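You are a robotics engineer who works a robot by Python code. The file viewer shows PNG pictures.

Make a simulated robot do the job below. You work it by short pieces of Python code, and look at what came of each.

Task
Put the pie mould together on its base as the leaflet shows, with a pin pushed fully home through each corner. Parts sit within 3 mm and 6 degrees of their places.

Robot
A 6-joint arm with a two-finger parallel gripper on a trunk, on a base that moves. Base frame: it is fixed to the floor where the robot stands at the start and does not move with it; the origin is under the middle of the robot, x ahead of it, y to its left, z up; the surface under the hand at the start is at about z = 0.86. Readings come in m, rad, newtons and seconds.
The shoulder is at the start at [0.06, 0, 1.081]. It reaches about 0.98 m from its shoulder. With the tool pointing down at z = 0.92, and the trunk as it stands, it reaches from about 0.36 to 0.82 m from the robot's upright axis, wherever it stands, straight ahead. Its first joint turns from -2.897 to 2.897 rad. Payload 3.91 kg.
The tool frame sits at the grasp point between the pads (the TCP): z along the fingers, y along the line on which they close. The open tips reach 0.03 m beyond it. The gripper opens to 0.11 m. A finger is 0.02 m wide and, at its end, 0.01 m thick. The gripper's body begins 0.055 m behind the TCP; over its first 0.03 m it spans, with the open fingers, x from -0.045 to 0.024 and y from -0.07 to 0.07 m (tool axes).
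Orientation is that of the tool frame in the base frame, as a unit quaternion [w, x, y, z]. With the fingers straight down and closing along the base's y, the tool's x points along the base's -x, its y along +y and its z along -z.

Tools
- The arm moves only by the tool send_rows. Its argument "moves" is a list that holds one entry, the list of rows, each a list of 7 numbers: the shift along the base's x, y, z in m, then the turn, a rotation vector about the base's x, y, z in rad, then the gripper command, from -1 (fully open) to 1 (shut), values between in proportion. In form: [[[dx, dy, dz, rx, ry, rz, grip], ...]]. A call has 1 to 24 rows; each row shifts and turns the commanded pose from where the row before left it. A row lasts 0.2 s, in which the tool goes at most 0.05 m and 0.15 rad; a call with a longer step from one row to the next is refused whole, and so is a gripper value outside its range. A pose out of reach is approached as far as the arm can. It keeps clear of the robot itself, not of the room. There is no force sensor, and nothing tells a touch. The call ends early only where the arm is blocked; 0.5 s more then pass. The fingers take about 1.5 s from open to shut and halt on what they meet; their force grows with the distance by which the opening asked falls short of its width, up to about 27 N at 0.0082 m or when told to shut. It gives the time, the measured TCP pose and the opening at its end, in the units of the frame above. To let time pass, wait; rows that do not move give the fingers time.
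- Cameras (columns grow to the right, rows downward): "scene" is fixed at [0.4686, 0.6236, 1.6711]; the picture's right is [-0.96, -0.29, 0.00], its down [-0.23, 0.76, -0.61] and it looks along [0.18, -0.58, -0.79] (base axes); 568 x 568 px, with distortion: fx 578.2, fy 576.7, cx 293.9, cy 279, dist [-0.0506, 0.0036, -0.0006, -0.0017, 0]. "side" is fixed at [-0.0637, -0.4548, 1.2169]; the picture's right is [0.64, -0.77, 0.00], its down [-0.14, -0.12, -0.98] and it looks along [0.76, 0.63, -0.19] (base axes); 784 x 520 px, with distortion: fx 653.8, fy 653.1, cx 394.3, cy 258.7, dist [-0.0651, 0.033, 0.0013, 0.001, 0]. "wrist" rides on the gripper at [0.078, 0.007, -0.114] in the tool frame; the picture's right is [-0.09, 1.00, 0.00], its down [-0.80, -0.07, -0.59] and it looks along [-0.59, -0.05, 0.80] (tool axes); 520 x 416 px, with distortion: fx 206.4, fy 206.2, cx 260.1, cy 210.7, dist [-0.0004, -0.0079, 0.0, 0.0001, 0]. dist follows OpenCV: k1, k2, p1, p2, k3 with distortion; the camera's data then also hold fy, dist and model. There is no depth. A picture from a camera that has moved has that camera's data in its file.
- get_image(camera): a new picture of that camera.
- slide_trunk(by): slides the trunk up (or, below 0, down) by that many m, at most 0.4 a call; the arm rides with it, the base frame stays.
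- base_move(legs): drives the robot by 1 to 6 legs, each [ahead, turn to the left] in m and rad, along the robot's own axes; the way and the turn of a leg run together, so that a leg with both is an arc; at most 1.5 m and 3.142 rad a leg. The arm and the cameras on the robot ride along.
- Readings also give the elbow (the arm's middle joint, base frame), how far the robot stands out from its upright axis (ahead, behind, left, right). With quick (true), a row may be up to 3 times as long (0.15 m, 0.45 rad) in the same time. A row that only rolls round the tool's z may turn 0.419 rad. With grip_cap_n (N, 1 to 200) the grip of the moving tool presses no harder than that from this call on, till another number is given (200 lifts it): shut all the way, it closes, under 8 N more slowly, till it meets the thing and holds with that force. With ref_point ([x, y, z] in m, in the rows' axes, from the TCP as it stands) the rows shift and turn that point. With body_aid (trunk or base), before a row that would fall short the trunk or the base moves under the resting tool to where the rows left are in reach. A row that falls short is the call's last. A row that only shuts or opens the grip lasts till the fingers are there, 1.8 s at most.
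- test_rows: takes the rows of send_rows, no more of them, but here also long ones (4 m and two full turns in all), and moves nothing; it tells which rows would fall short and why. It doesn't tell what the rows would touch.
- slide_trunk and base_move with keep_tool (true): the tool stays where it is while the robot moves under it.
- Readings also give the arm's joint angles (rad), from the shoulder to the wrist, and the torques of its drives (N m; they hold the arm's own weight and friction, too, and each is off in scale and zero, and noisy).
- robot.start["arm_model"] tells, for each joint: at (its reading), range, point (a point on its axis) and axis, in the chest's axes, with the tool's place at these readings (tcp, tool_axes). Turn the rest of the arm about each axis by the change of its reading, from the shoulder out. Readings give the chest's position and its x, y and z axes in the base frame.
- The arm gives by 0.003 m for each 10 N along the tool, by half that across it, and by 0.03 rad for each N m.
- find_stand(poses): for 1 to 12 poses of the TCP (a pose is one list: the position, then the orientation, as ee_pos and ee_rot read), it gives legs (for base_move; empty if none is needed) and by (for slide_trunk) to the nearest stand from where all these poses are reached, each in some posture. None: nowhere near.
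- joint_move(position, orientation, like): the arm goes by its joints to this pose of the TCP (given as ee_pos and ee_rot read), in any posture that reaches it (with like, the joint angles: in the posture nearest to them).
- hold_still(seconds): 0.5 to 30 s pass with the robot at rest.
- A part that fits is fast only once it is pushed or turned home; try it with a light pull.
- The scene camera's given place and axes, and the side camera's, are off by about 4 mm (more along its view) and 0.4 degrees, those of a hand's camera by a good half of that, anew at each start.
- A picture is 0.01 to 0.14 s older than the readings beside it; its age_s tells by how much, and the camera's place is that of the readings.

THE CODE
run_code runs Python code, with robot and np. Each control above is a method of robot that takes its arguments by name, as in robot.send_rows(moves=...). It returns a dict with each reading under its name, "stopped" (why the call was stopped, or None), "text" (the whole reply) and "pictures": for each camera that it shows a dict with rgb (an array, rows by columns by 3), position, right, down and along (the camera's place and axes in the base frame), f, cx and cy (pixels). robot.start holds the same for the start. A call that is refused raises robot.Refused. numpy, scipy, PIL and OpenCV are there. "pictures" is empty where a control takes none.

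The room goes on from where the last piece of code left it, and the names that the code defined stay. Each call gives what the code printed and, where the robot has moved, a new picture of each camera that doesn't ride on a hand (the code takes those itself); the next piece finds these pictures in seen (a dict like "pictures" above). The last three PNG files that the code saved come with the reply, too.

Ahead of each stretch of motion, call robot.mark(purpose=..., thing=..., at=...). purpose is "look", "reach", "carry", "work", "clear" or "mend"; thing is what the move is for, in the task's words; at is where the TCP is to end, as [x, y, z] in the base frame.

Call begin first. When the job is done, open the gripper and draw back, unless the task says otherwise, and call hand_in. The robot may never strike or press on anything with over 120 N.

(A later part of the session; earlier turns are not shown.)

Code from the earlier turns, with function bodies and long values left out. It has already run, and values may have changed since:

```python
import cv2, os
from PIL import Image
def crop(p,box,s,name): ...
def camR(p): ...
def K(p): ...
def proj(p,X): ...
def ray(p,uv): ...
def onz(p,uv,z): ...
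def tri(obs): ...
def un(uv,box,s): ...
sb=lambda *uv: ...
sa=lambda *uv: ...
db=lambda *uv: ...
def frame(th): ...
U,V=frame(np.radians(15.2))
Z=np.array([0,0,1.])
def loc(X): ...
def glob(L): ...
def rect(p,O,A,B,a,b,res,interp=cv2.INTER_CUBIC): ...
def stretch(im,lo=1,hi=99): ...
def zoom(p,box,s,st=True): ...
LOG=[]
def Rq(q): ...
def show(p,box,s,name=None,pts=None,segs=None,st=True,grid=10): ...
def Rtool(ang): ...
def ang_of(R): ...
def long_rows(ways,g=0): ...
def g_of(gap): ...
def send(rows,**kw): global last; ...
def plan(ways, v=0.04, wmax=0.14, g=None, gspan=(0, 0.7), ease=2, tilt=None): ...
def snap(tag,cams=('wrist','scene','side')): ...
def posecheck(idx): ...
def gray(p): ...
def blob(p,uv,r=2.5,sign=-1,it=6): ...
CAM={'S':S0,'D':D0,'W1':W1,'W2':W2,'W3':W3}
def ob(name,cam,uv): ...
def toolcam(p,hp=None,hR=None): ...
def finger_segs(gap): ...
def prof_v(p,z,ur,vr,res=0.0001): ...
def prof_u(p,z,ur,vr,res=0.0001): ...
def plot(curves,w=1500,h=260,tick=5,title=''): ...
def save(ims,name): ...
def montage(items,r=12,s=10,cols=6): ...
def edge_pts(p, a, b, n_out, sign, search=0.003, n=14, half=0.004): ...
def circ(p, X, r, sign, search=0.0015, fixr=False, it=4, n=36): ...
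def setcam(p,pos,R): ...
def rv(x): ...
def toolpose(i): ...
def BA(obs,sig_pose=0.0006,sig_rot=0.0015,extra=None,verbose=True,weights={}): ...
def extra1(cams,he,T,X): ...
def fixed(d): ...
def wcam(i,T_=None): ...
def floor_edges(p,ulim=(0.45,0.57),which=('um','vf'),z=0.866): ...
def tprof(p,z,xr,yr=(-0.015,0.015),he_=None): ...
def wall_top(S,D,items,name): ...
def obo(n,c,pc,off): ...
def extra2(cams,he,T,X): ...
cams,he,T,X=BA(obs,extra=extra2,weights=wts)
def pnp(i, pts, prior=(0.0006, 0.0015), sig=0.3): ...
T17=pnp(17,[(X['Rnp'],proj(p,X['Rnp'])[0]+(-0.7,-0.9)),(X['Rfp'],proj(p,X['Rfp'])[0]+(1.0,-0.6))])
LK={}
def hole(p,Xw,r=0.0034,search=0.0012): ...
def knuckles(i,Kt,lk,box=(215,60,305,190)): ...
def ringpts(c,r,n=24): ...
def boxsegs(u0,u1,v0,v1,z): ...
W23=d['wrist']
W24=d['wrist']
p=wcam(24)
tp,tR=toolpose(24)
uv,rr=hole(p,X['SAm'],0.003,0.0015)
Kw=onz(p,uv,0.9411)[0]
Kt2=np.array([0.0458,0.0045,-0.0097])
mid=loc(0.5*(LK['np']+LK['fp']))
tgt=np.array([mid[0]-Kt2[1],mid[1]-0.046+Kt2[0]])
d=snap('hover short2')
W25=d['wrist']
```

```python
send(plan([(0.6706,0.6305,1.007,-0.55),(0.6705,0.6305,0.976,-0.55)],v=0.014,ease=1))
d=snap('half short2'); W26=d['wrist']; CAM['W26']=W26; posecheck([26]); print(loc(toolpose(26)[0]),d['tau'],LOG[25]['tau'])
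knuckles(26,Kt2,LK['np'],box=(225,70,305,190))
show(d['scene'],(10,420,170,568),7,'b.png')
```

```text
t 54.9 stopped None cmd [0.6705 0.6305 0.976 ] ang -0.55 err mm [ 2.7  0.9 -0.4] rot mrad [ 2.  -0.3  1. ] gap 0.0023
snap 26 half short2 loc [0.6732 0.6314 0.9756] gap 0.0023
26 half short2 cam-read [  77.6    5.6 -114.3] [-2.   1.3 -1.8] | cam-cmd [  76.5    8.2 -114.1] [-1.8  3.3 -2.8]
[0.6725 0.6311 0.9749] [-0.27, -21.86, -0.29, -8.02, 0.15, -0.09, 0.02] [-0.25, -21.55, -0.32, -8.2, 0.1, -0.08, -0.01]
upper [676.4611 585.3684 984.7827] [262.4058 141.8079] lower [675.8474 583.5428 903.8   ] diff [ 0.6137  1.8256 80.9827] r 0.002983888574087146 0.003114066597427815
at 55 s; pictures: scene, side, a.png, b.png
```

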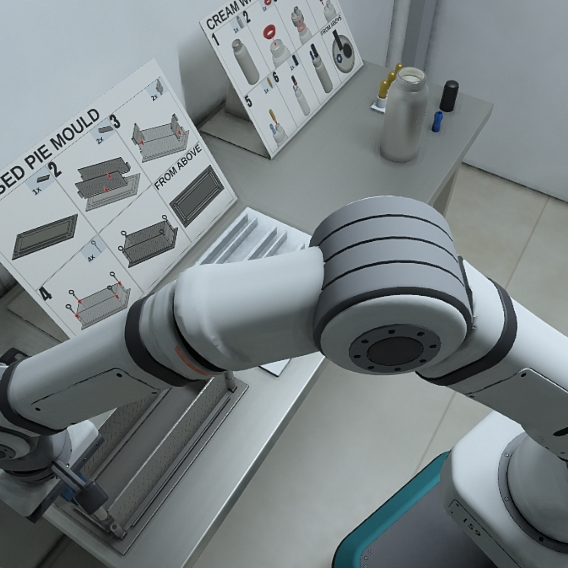

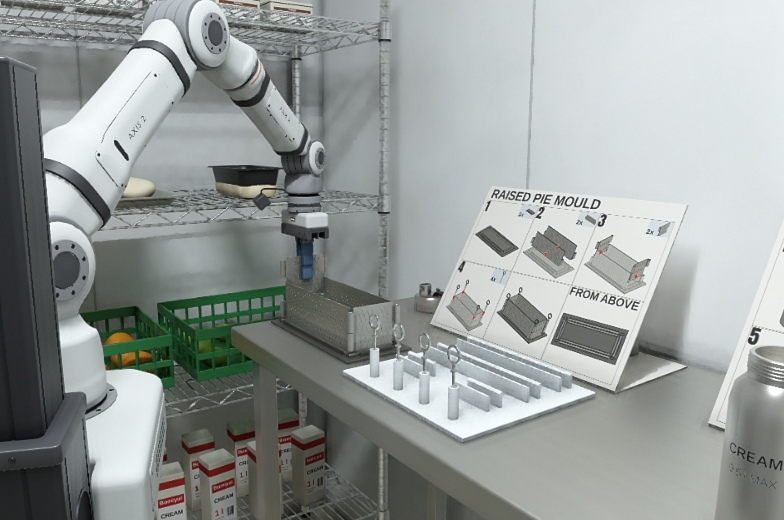

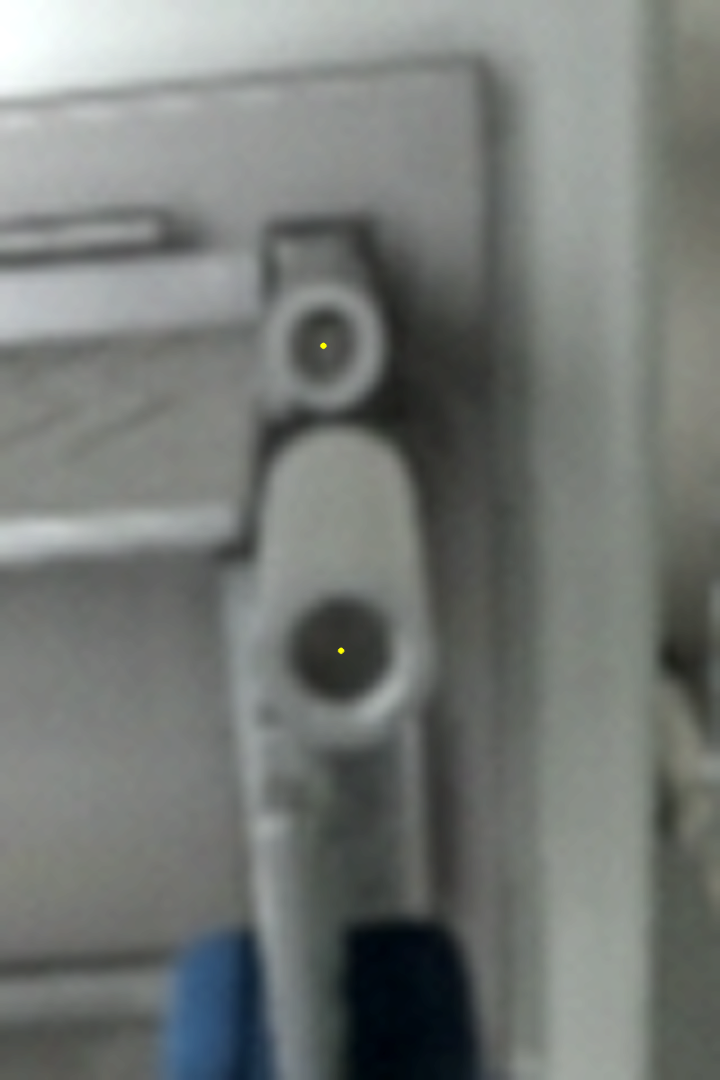

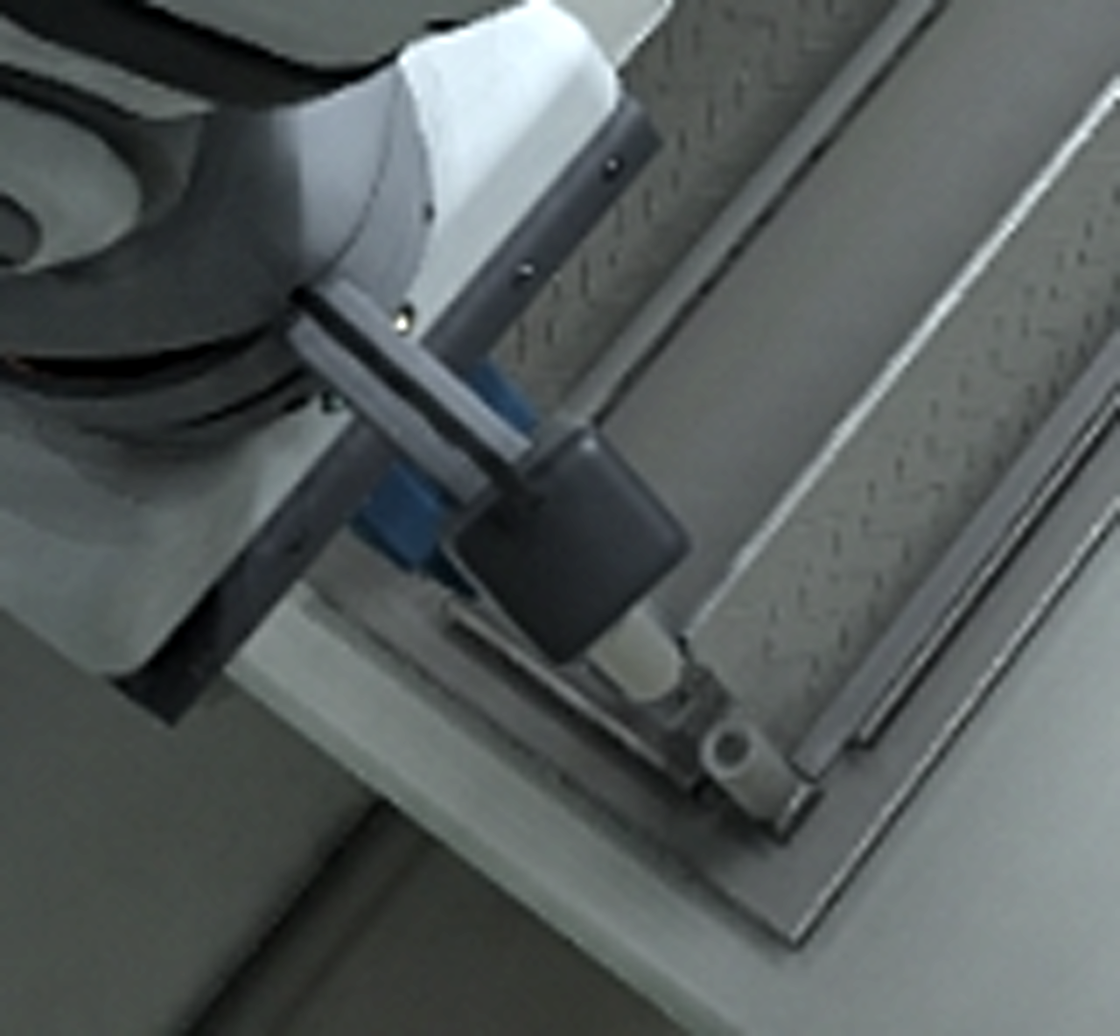

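```python
send([list(glob([-0.0002,-0.0014,-0.001]))+[0,0,0,1.0]]+plan([(0.6705,0.6305,0.940,-0.55)],v=0.012,ease=1))
d=snap('low short2'); W27=d['wrist']; CAM['W27']=W27; posecheck([27]); print(loc(toolpose(27)[0]),d['tau'])
def basecorner(i,Lc,z=0.8635):
    # two outer edges of the base plate near a corner, as a pose check
    p=wcam(i); su=np.sign(Lc[0]-0.55)
    a,b=prof_v(p,z,tuple(sorted((Lc[0]-su*0.005,Lc[0]-su*0.03))),(Lc[1]-0.008,Lc[1]+0.03)); c,e=prof_u(p,z,(Lc[0]-0.012,Lc[0]+0.012),(Lc[1]+0.002,Lc[1]+0.012)); return (a,b),(c,e)
cs=[basecorner(i,(0.693,0.565)) for i in (26,27)]
save([plot([c[0] for c in cs],tick=1,title='v'),plot([c[1] for c in cs],tick=1,title='u')],'b.png')
p=wcam(27); tp,tR=toolpose(27); Kw=tp+tR@Kt2
uv_u,r1=hole(p,Kw,0.003); print('upper',loc(onz(p,uv_u,Kw[2]))*1e3,uv_u)
Image.fromarray(np.hstack([show(p,(220,60,310,190),8),show(p,(220,60,310,190),8,segs=ringpts(LK['np'],0.005)+ringpts(LK['np'],0.003))])).save('a.png')
show(d['scene'],(10,420,170,568),7,'c.png')
```

```text
t 56.7 stopped None cmd [0.6703 0.6291 0.939 ] ang -0.55 err mm [ 0.2 -0.1 -0.4] rot mrad [ 4.  -0.5  1. ] gap 0.0023
snap 27 low short2 loc [0.6705 0.629  0.9386] gap 0.0023
27 low short2 cam-read [  77.9    8.3 -116.4] [-3.1 -1.  -0.7] | cam-cmd [  77.5    8.5 -116.3] [-2.6  2.9 -1.7]
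[0.6712 0.6287 0.9391] [-0.1, -22.46, -0.46, -7.79, 0.12, -0.04, -0.04]
upper [[675.1558 583.0466 948.9322]] [262.3932 141.882 ]
at 57 s; pictures: scene, side, b.png, a.png, c.png
```

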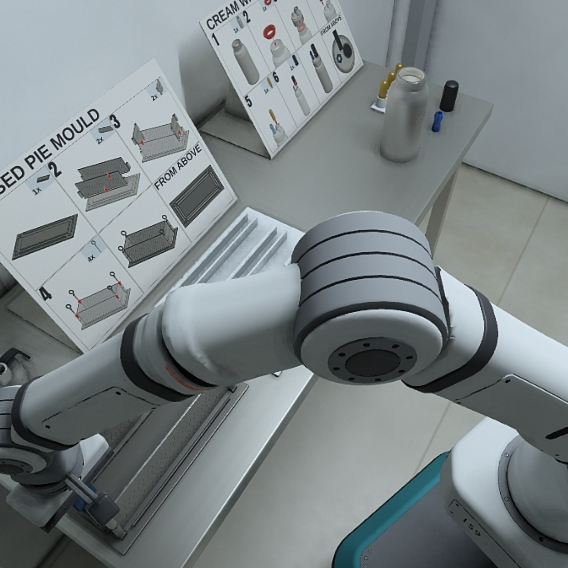

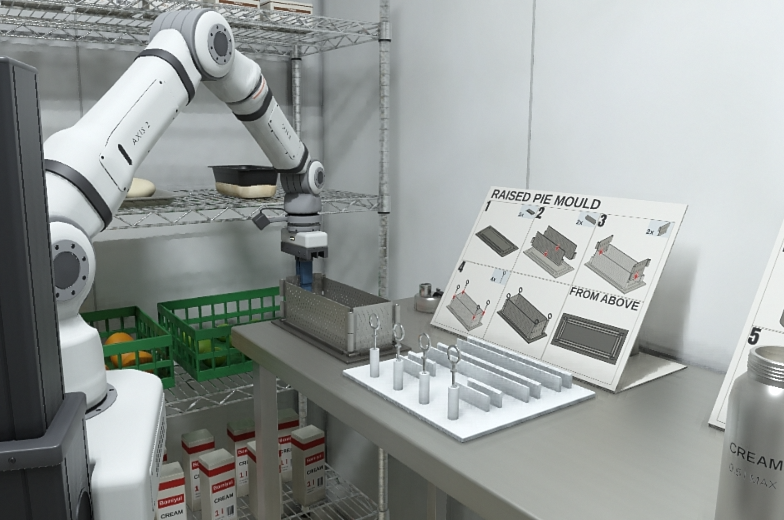

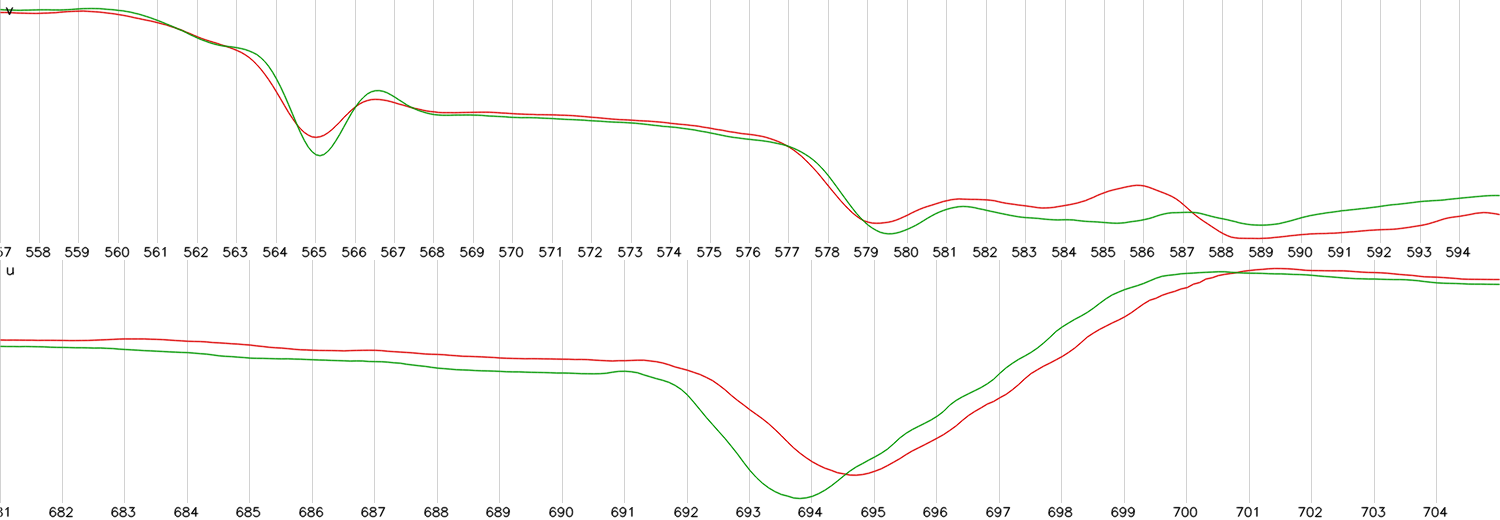

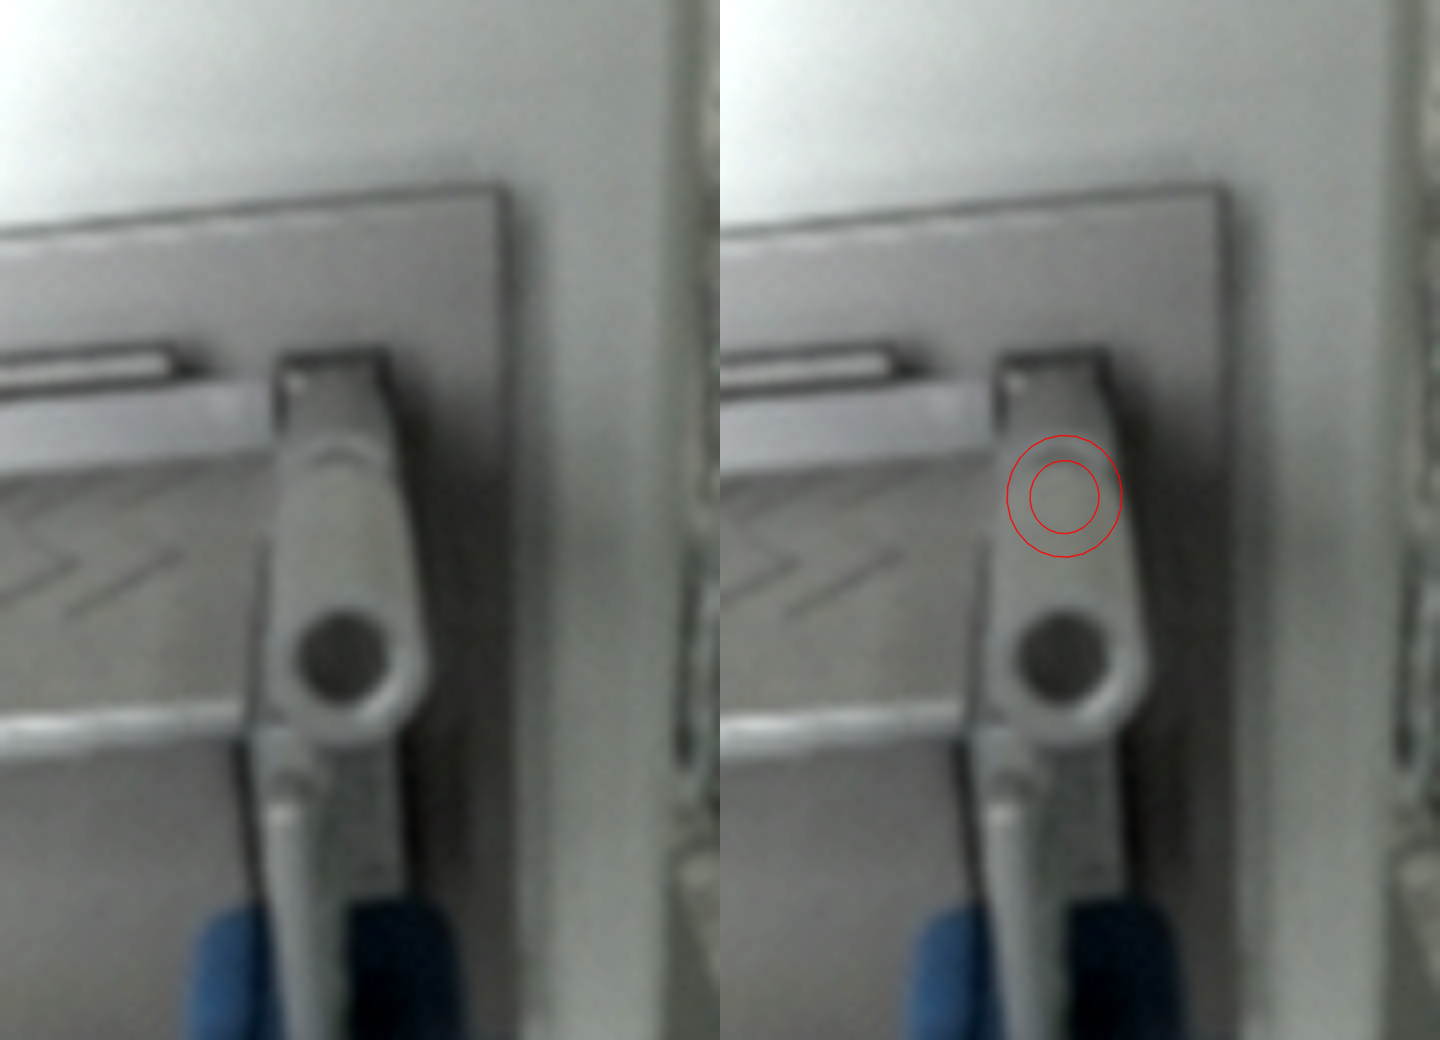

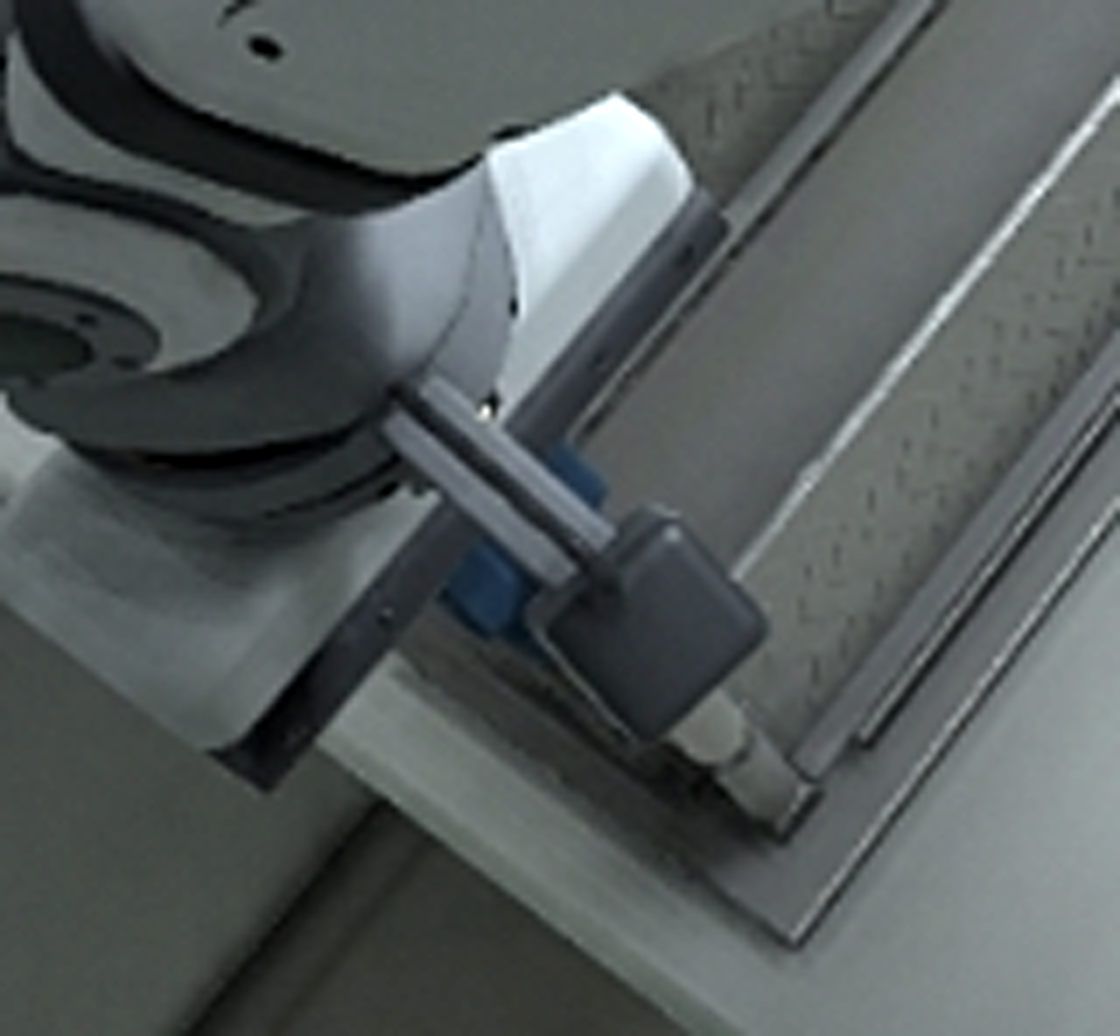

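```python
send(plan([(0.6703,0.6294,0.9276,-0.55)],v=0.006,ease=1))
d=snap('down short2'); W28=d['wrist']; CAM['W28']=W28; posecheck([28]); print(loc(toolpose(28)[0]),d['tau'])
cs=[basecorner(i,(0.693,0.565)) for i in (26,27,28)]
save([plot([c[0] for c in cs],tick=1,title='v'),plot([c[1] for c in cs],tick=1,title='u')],'b.png')
p=wcam(28); tp,tR=toolpose(28); Kw=tp+tR@Kt2
uv_u,r1=hole(p,Kw,0.003); print('upper',loc(onz(p,uv_u,Kw[2]))*1e3,uv_u)
Image.fromarray(np.hstack([show(p,(220,60,310,190),8),show(p,(220,60,310,190),8,segs=ringpts(LK['np'],0.005)+ringpts(LK['np'],0.003))])).save('a.png')
show(d['side'],(260,250,370,350),10,'c.png')
```

```text
t 57.5 stopped None cmd [0.6703 0.6294 0.9276] ang -0.55 err mm [2.  0.5 2.5] rot mrad [0.3 2.  1. ] gap 0.0023
snap 28 down short2 loc [0.6723 0.6299 0.9301] gap 0.0023
28 down short2 cam-read [  78.8    6.4 -114.1] [-1.   0.7 -2.7] | cam-cmd [  78.3    8.  -116.6] [-3.   0.9 -3.8]
[0.672  0.629  0.9293] [-0.09, -20.78, -0.43, -6.86, 0.04, -0.02, 0.0]
upper [[675.993  583.2853 939.0833]] [262.6248 141.8042]
at 57 s; pictures: scene, side, b.png, a.png, c.png
```

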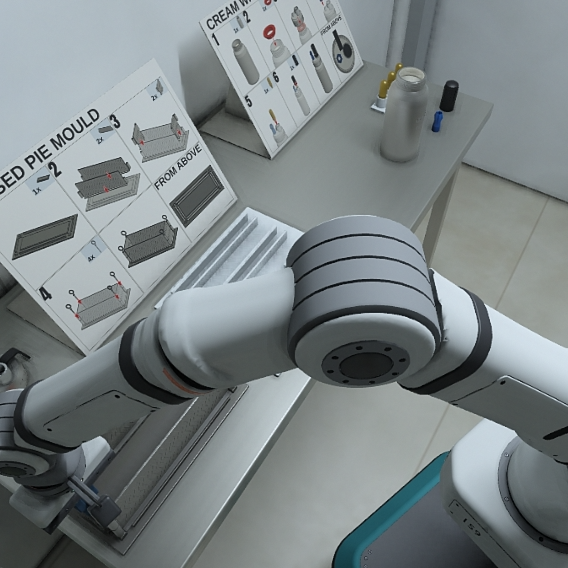

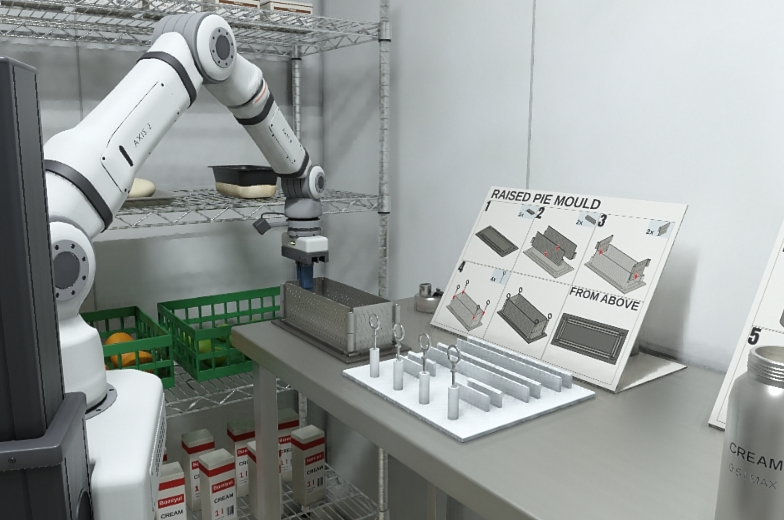

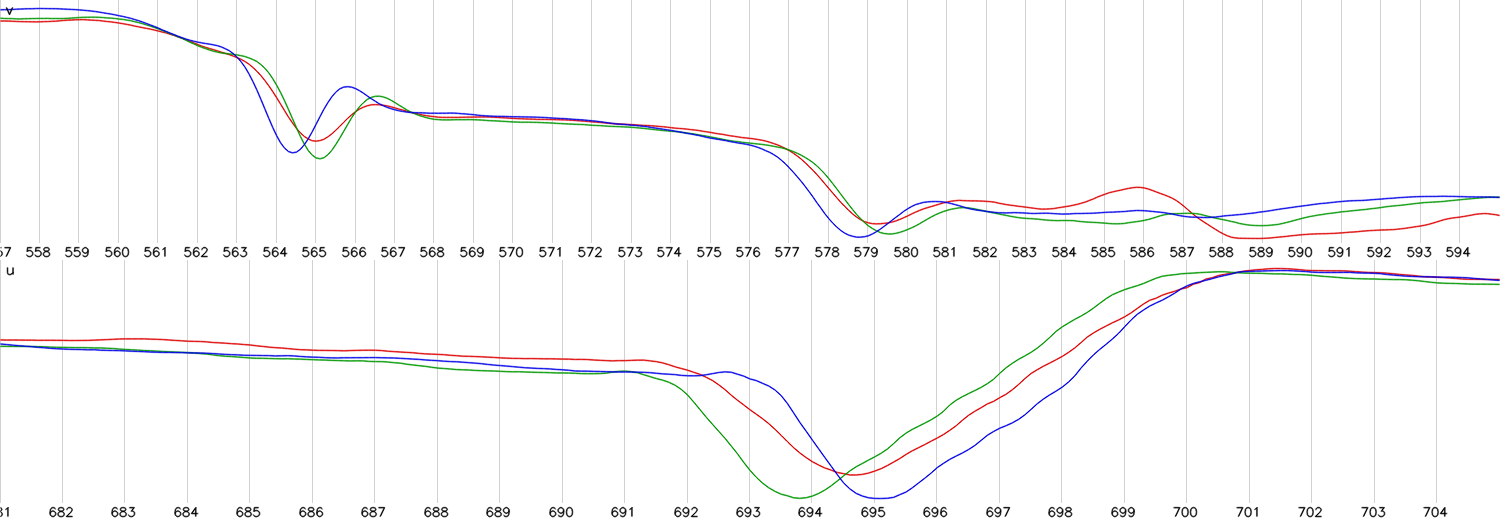

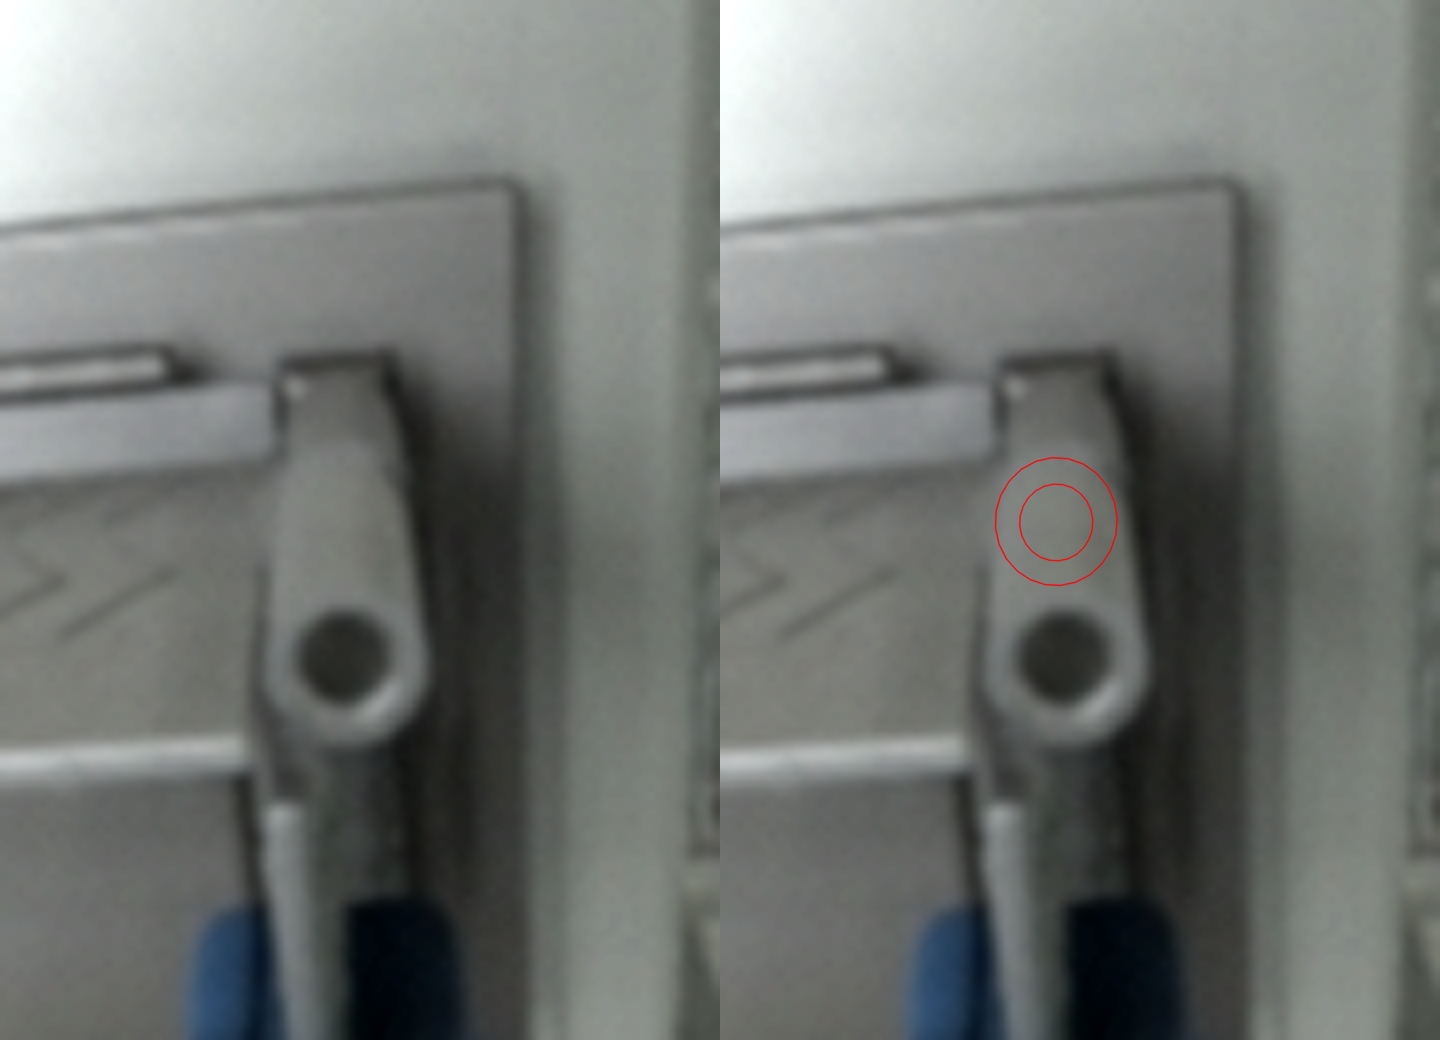

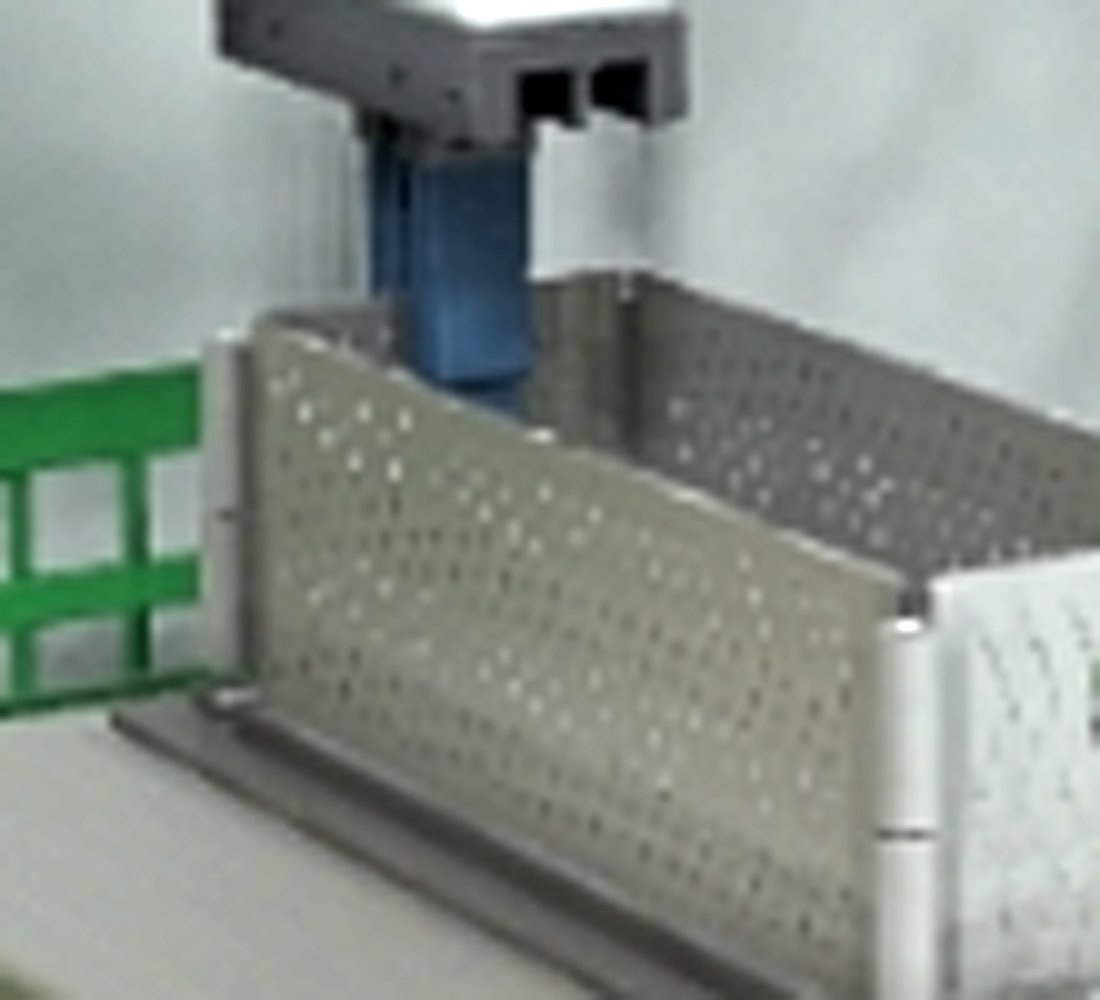

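```python
def pinsegs(c,ax=Z,nrm=None,R=0.011,L=0.0845,coll=0.019,rc=0.0045):
    c=np.array(c); ax=np.array(ax)/np.linalg.norm(ax); nrm=V if nrm is None else nrm; e=np.cross(nrm,ax); e/=np.linalg.norm(e); n2=np.cross(ax,e)
    th=np.linspace(0,2*np.pi,25); P_=c+R*(np.cos(th)[:,None]*e+np.sin(th)[:,None]*ax); sg=list(zip(P_[:-1],P_[1:]))
    P_=c-coll*ax+rc*(np.cos(th)[:,None]*e+np.sin(th)[:,None]*n2); sg+=list(zip(P_[:-1],P_[1:]))
    return sg+[(c-R*ax,c-L*ax)]
def tile(p,Xc,r,segs=None,size=340,lab=''):
    uv=proj(p,Xc)[0]; s=size/(2*r); a=(np.arange(size)+0.5)/s-r
    mx,my=np.meshgrid((uv[0]+a).astype(np.float32),(uv[1]+a).astype(np.float32))
    t=stretch(cv2.remap(p['rgb'],mx,my,cv2.INTER_CUBIC,borderMode=cv2.BORDER_REPLICATE),0.5,99.5).copy()
    f=lambda q: tuple(np.round(((q-uv+r)*s-0.5)*16).astype(int).tolist())
    for a_,b_ in segs or []:
        q=proj(p,[a_,b_]); cv2.line(t,f(q[0]),f(q[1]),(255,0,0),1,cv2.LINE_AA,4)
    cv2.putText(t,lab,(3,14),0,0.5,(255,0,255),1,cv2.LINE_AA); t[0]=255;t[:,0]=255; return t
def grid(ts,cols,name):
    ts=list(ts)
    while len(ts)%cols: ts.append(np.zeros_like(ts[0]))
    Image.fromarray(np.vstack([np.hstack(ts[i:i+cols]) for i in range(0,len(ts),cols)])).save(name)
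RC={k:np.r_[X['T%d'%k][:2],0.9512] for k in (1,2,3,4)}
Sx,Dx=cams['S'],cams['D']; S25,D25=fixed(LOG[25])
WC=lambda c: wcam(int(c[1:]),T.get(c) if c!='W17' else T17)
def pt(k,c,r): 
    p={'S':Sx,'D':D25}.get(c) or WC(c); return tile(p,RC[k]-0.016*Z,r,pinsegs(RC[k],L=0.042),lab='%d %s'%(k,c))
grid([pt(k,'D',24) for k in (1,2,3,4)]+[pt(1,'W23',50),pt(2,'W5',60),pt(3,'W5',42),pt(4,'W17',45)]+[pt(1,'W3',50),pt(2,'W3',38),pt(3,'W3',30),pt(4,'W18',36)],4,'a.png')
```

```text
at 57 s; pictures: a.png
```

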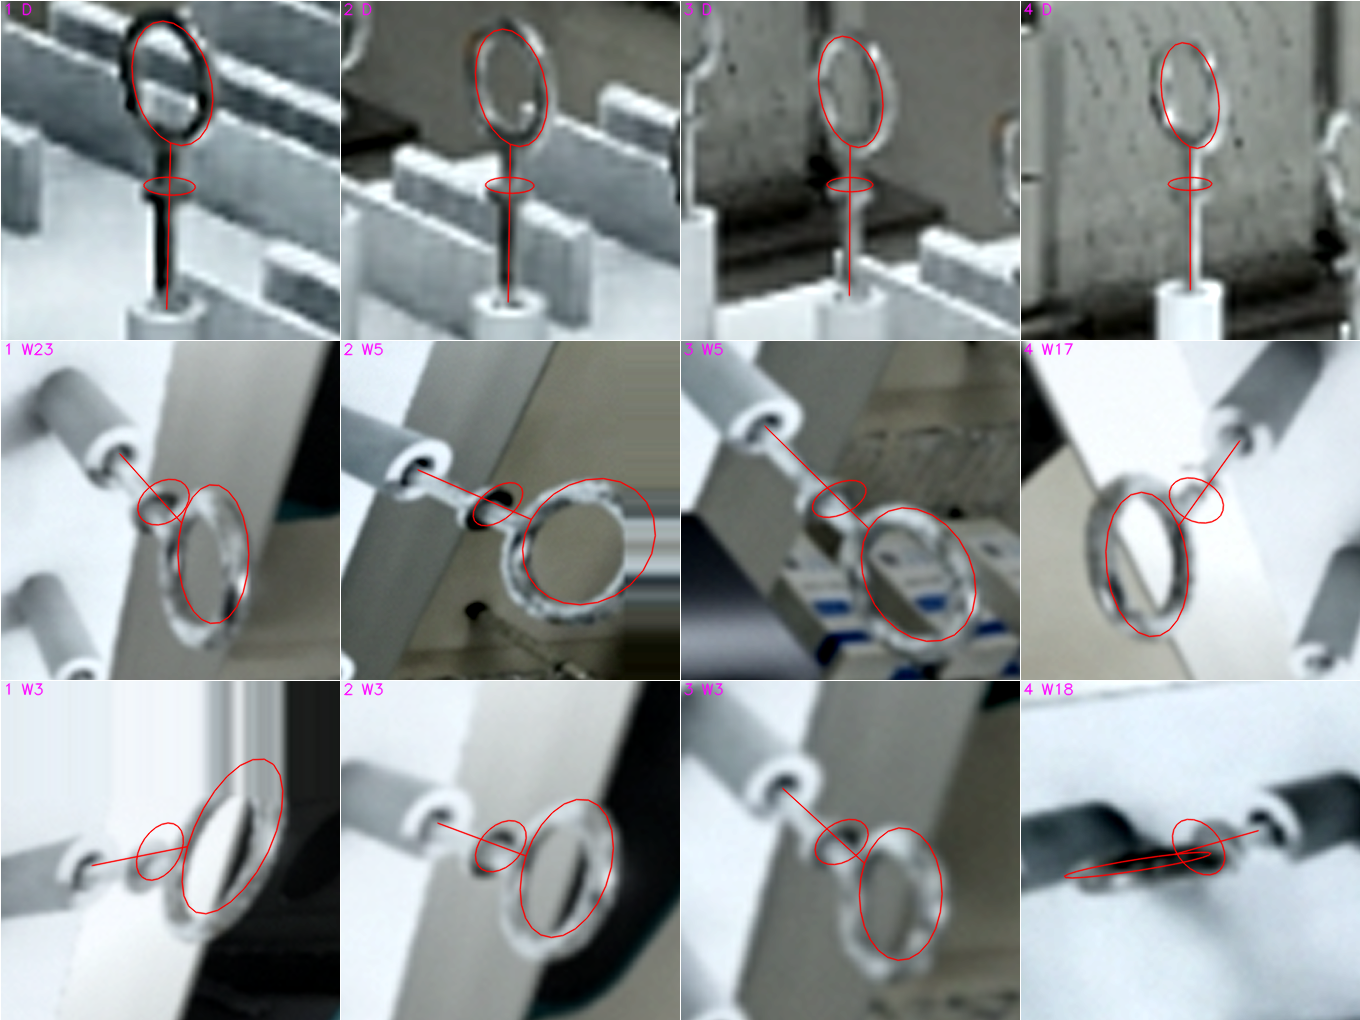

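```python
offs={1:[('D',(-4,-3),24),('W23',(-8,14),50),('W3',(-10,17),50)],2:[('D',(1,-3),24),('W3',(-7,16),38),('W5',(-11,14),60)],3:[('D',(4,3),24),('W3',(-7,7),30),('W5',(-5,11),42)],4:[('D',(0,0),24),('W17',(-7,-11),45),('W18',(14,5),36)]}
RC2={}
for k,l in offs.items():
    ob_=[]
    for c,o,r_ in l:
        p={'D':D25}.get(c) or WC(c); ob_.append((p,proj(p,RC[k])[0]+np.array(o)*2*r_/340))
    RC2[k],e=tri(ob_); print(k,loc(RC2[k])*1e3,loc(RC2[k]-RC[k])*1e3,e)
# finger tip height from the side camera
S21,D21=fixed(LOG[21]); tp,tR=toolpose(21)
sg=[(tp+tR@np.array(a),tp+tR@np.array(b)) for a,b in finger_segs(0.0024)+[((0.01,-0.0112,0.03),(-0.01,-0.0112,0.03))]]
S23,D23=fixed(LOG[22]); tp2,tR2=toolpose(22)
sg2=[(tp2+tR2@np.array(a),tp2+tR2@np.array(b)) for a,b in finger_segs(0.0226)+[((0.01,0.0213,0.03),(-0.01,0.0213,0.03))]]
grid([tile(D21,tp+tR@[0,0,0.02],22,sg,500),tile(D23,tp2+tR2@[0,0,0.02],28,sg2,500),tile(D23,tp2+tR2@[0,0,0.02],28,None,500)],3,'a.png')
```

```text
1 [141.5706 565.4335 951.1002] [ 2.3675  0.8157 -0.0998] [array([-0.2, -0.1]), array([-0.3, -0.4]), array([ 0. , -0.1])]
2 [202.0836 565.6707 951.5651] [2.1559 1.1119 0.3651] [array([-0.5, -0.4]), array([-0.6, -0.4]), array([-0.1, -0.6])]
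3 [260.9186 565.1812 951.2485] [1.0779 0.9771 0.0485] [array([-0.4, -0.8]), array([-0.1, -0.1]), array([-0.9, -1.5])]
4 [321.351  564.5839 951.0188] [ 1.8282  0.5795 -0.1812] [array([-0.3, -0.2]), array([1.7, 0.1]), array([-0.3, -0.5])]
at 57 s; pictures: a.png
```

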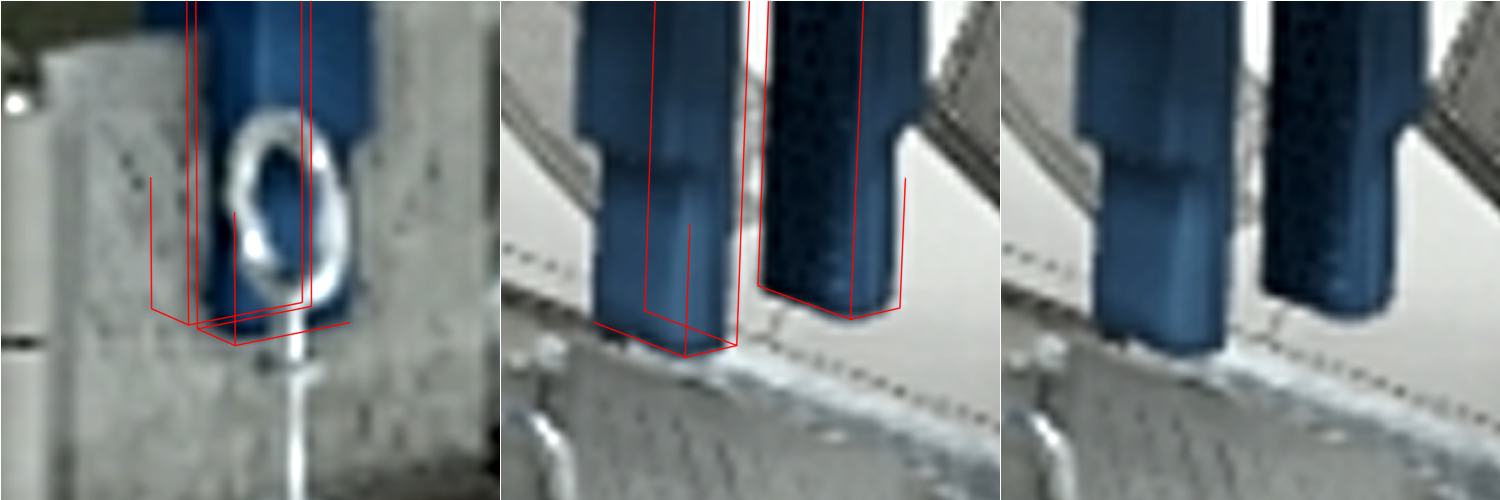

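```python
robot.mark(purpose='clear',thing='second short wall',at=glob([0.6703,0.6294,0.99]).tolist())
send([[0,0,0,0,0,0,g_of(0.022)]])
robot.mark(purpose='reach',thing='first pin',at=glob([0.3205,0.5657,0.971]).tolist())
send(plan([(0.6703,0.6294,0.98,-0.55),(0.635,0.622,1.02,-12),(0.37,0.572,1.03,-84),(0.3210,0.5657,1.005,-90.3),(0.3205,0.5657,0.971,-90.3)],g=g_of(0.018),gspan=(0.4,0.9)))
d=snap('astride pin4'); W29=d['wrist']; CAM['W29']=W29; posecheck([29]); print(loc(toolpose(29)[0]))
p=wcam(29); S29,D29=fixed(d)
Image.fromarray(np.hstack([show(p,(220,100,305,240),8),show(p,(220,100,305,240),8,segs=pinsegs(RC2[4],ax=RC2[4]-X['T4']-0.0007*U,L=0.042)+ringpts(X['T4'],0.007))])).save('a.png')
UK={}
for n,L in {'nm':(0.4236,0.585,0.938),'fm':(0.4248,0.677,0.938),'np':(0.6757,0.5837,0.938),'fp':(0.6767,0.6757,0.938)}.items():
    b=blob(S29,proj(S29,glob(L))[0],2.8); UK[n]=onz(S29,b,0.938)[0]; print(n,loc(UK[n])*1e3,loc(UK[n]-LK[n])*1e3)
show(d['scene'],(30,320,250,560),5,'b.png'); show(d['side'],(340,260,420,380),9,'c.png')
```

```text
t 58.2 stopped None cmd [0.6703 0.6294 0.9276] ang -0.55 err mm [1.9 1.  0.7] rot mrad [0.3 2.  1. ] gap 0.0224
t 62.1 stopped None cmd [0.3205 0.5657 0.971 ] ang -90.30 err mm [-0.2 -1.9 -0.2] rot mrad [ 3.2  2.4 -0.9] gap 0.0185
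snap 29 astride pin4 loc [0.3203 0.5638 0.9708] gap 0.0185
29 astride pin4 cam-read [  74.6    3.9 -115.6] [-2.7  1.3 -0.6] | cam-cmd [  75.     5.4 -115.2] [-5.9 -1.1  0.4]
[0.3216 0.5654 0.9708]
nm [423.4145 585.1762 938.    ] [-0.2089  0.6675 34.2   ]
fm [424.4061 676.9947 938.    ] [-0.4762 -0.0855 34.2   ]
np [674.9719 583.271  938.    ] [-0.7652 -0.4135 34.2   ]
fp [675.959  675.1754 938.    ] [-0.7263 -0.4977 34.2   ]
at 62 s; pictures: scene, side, a.png, b.png, c.png
```

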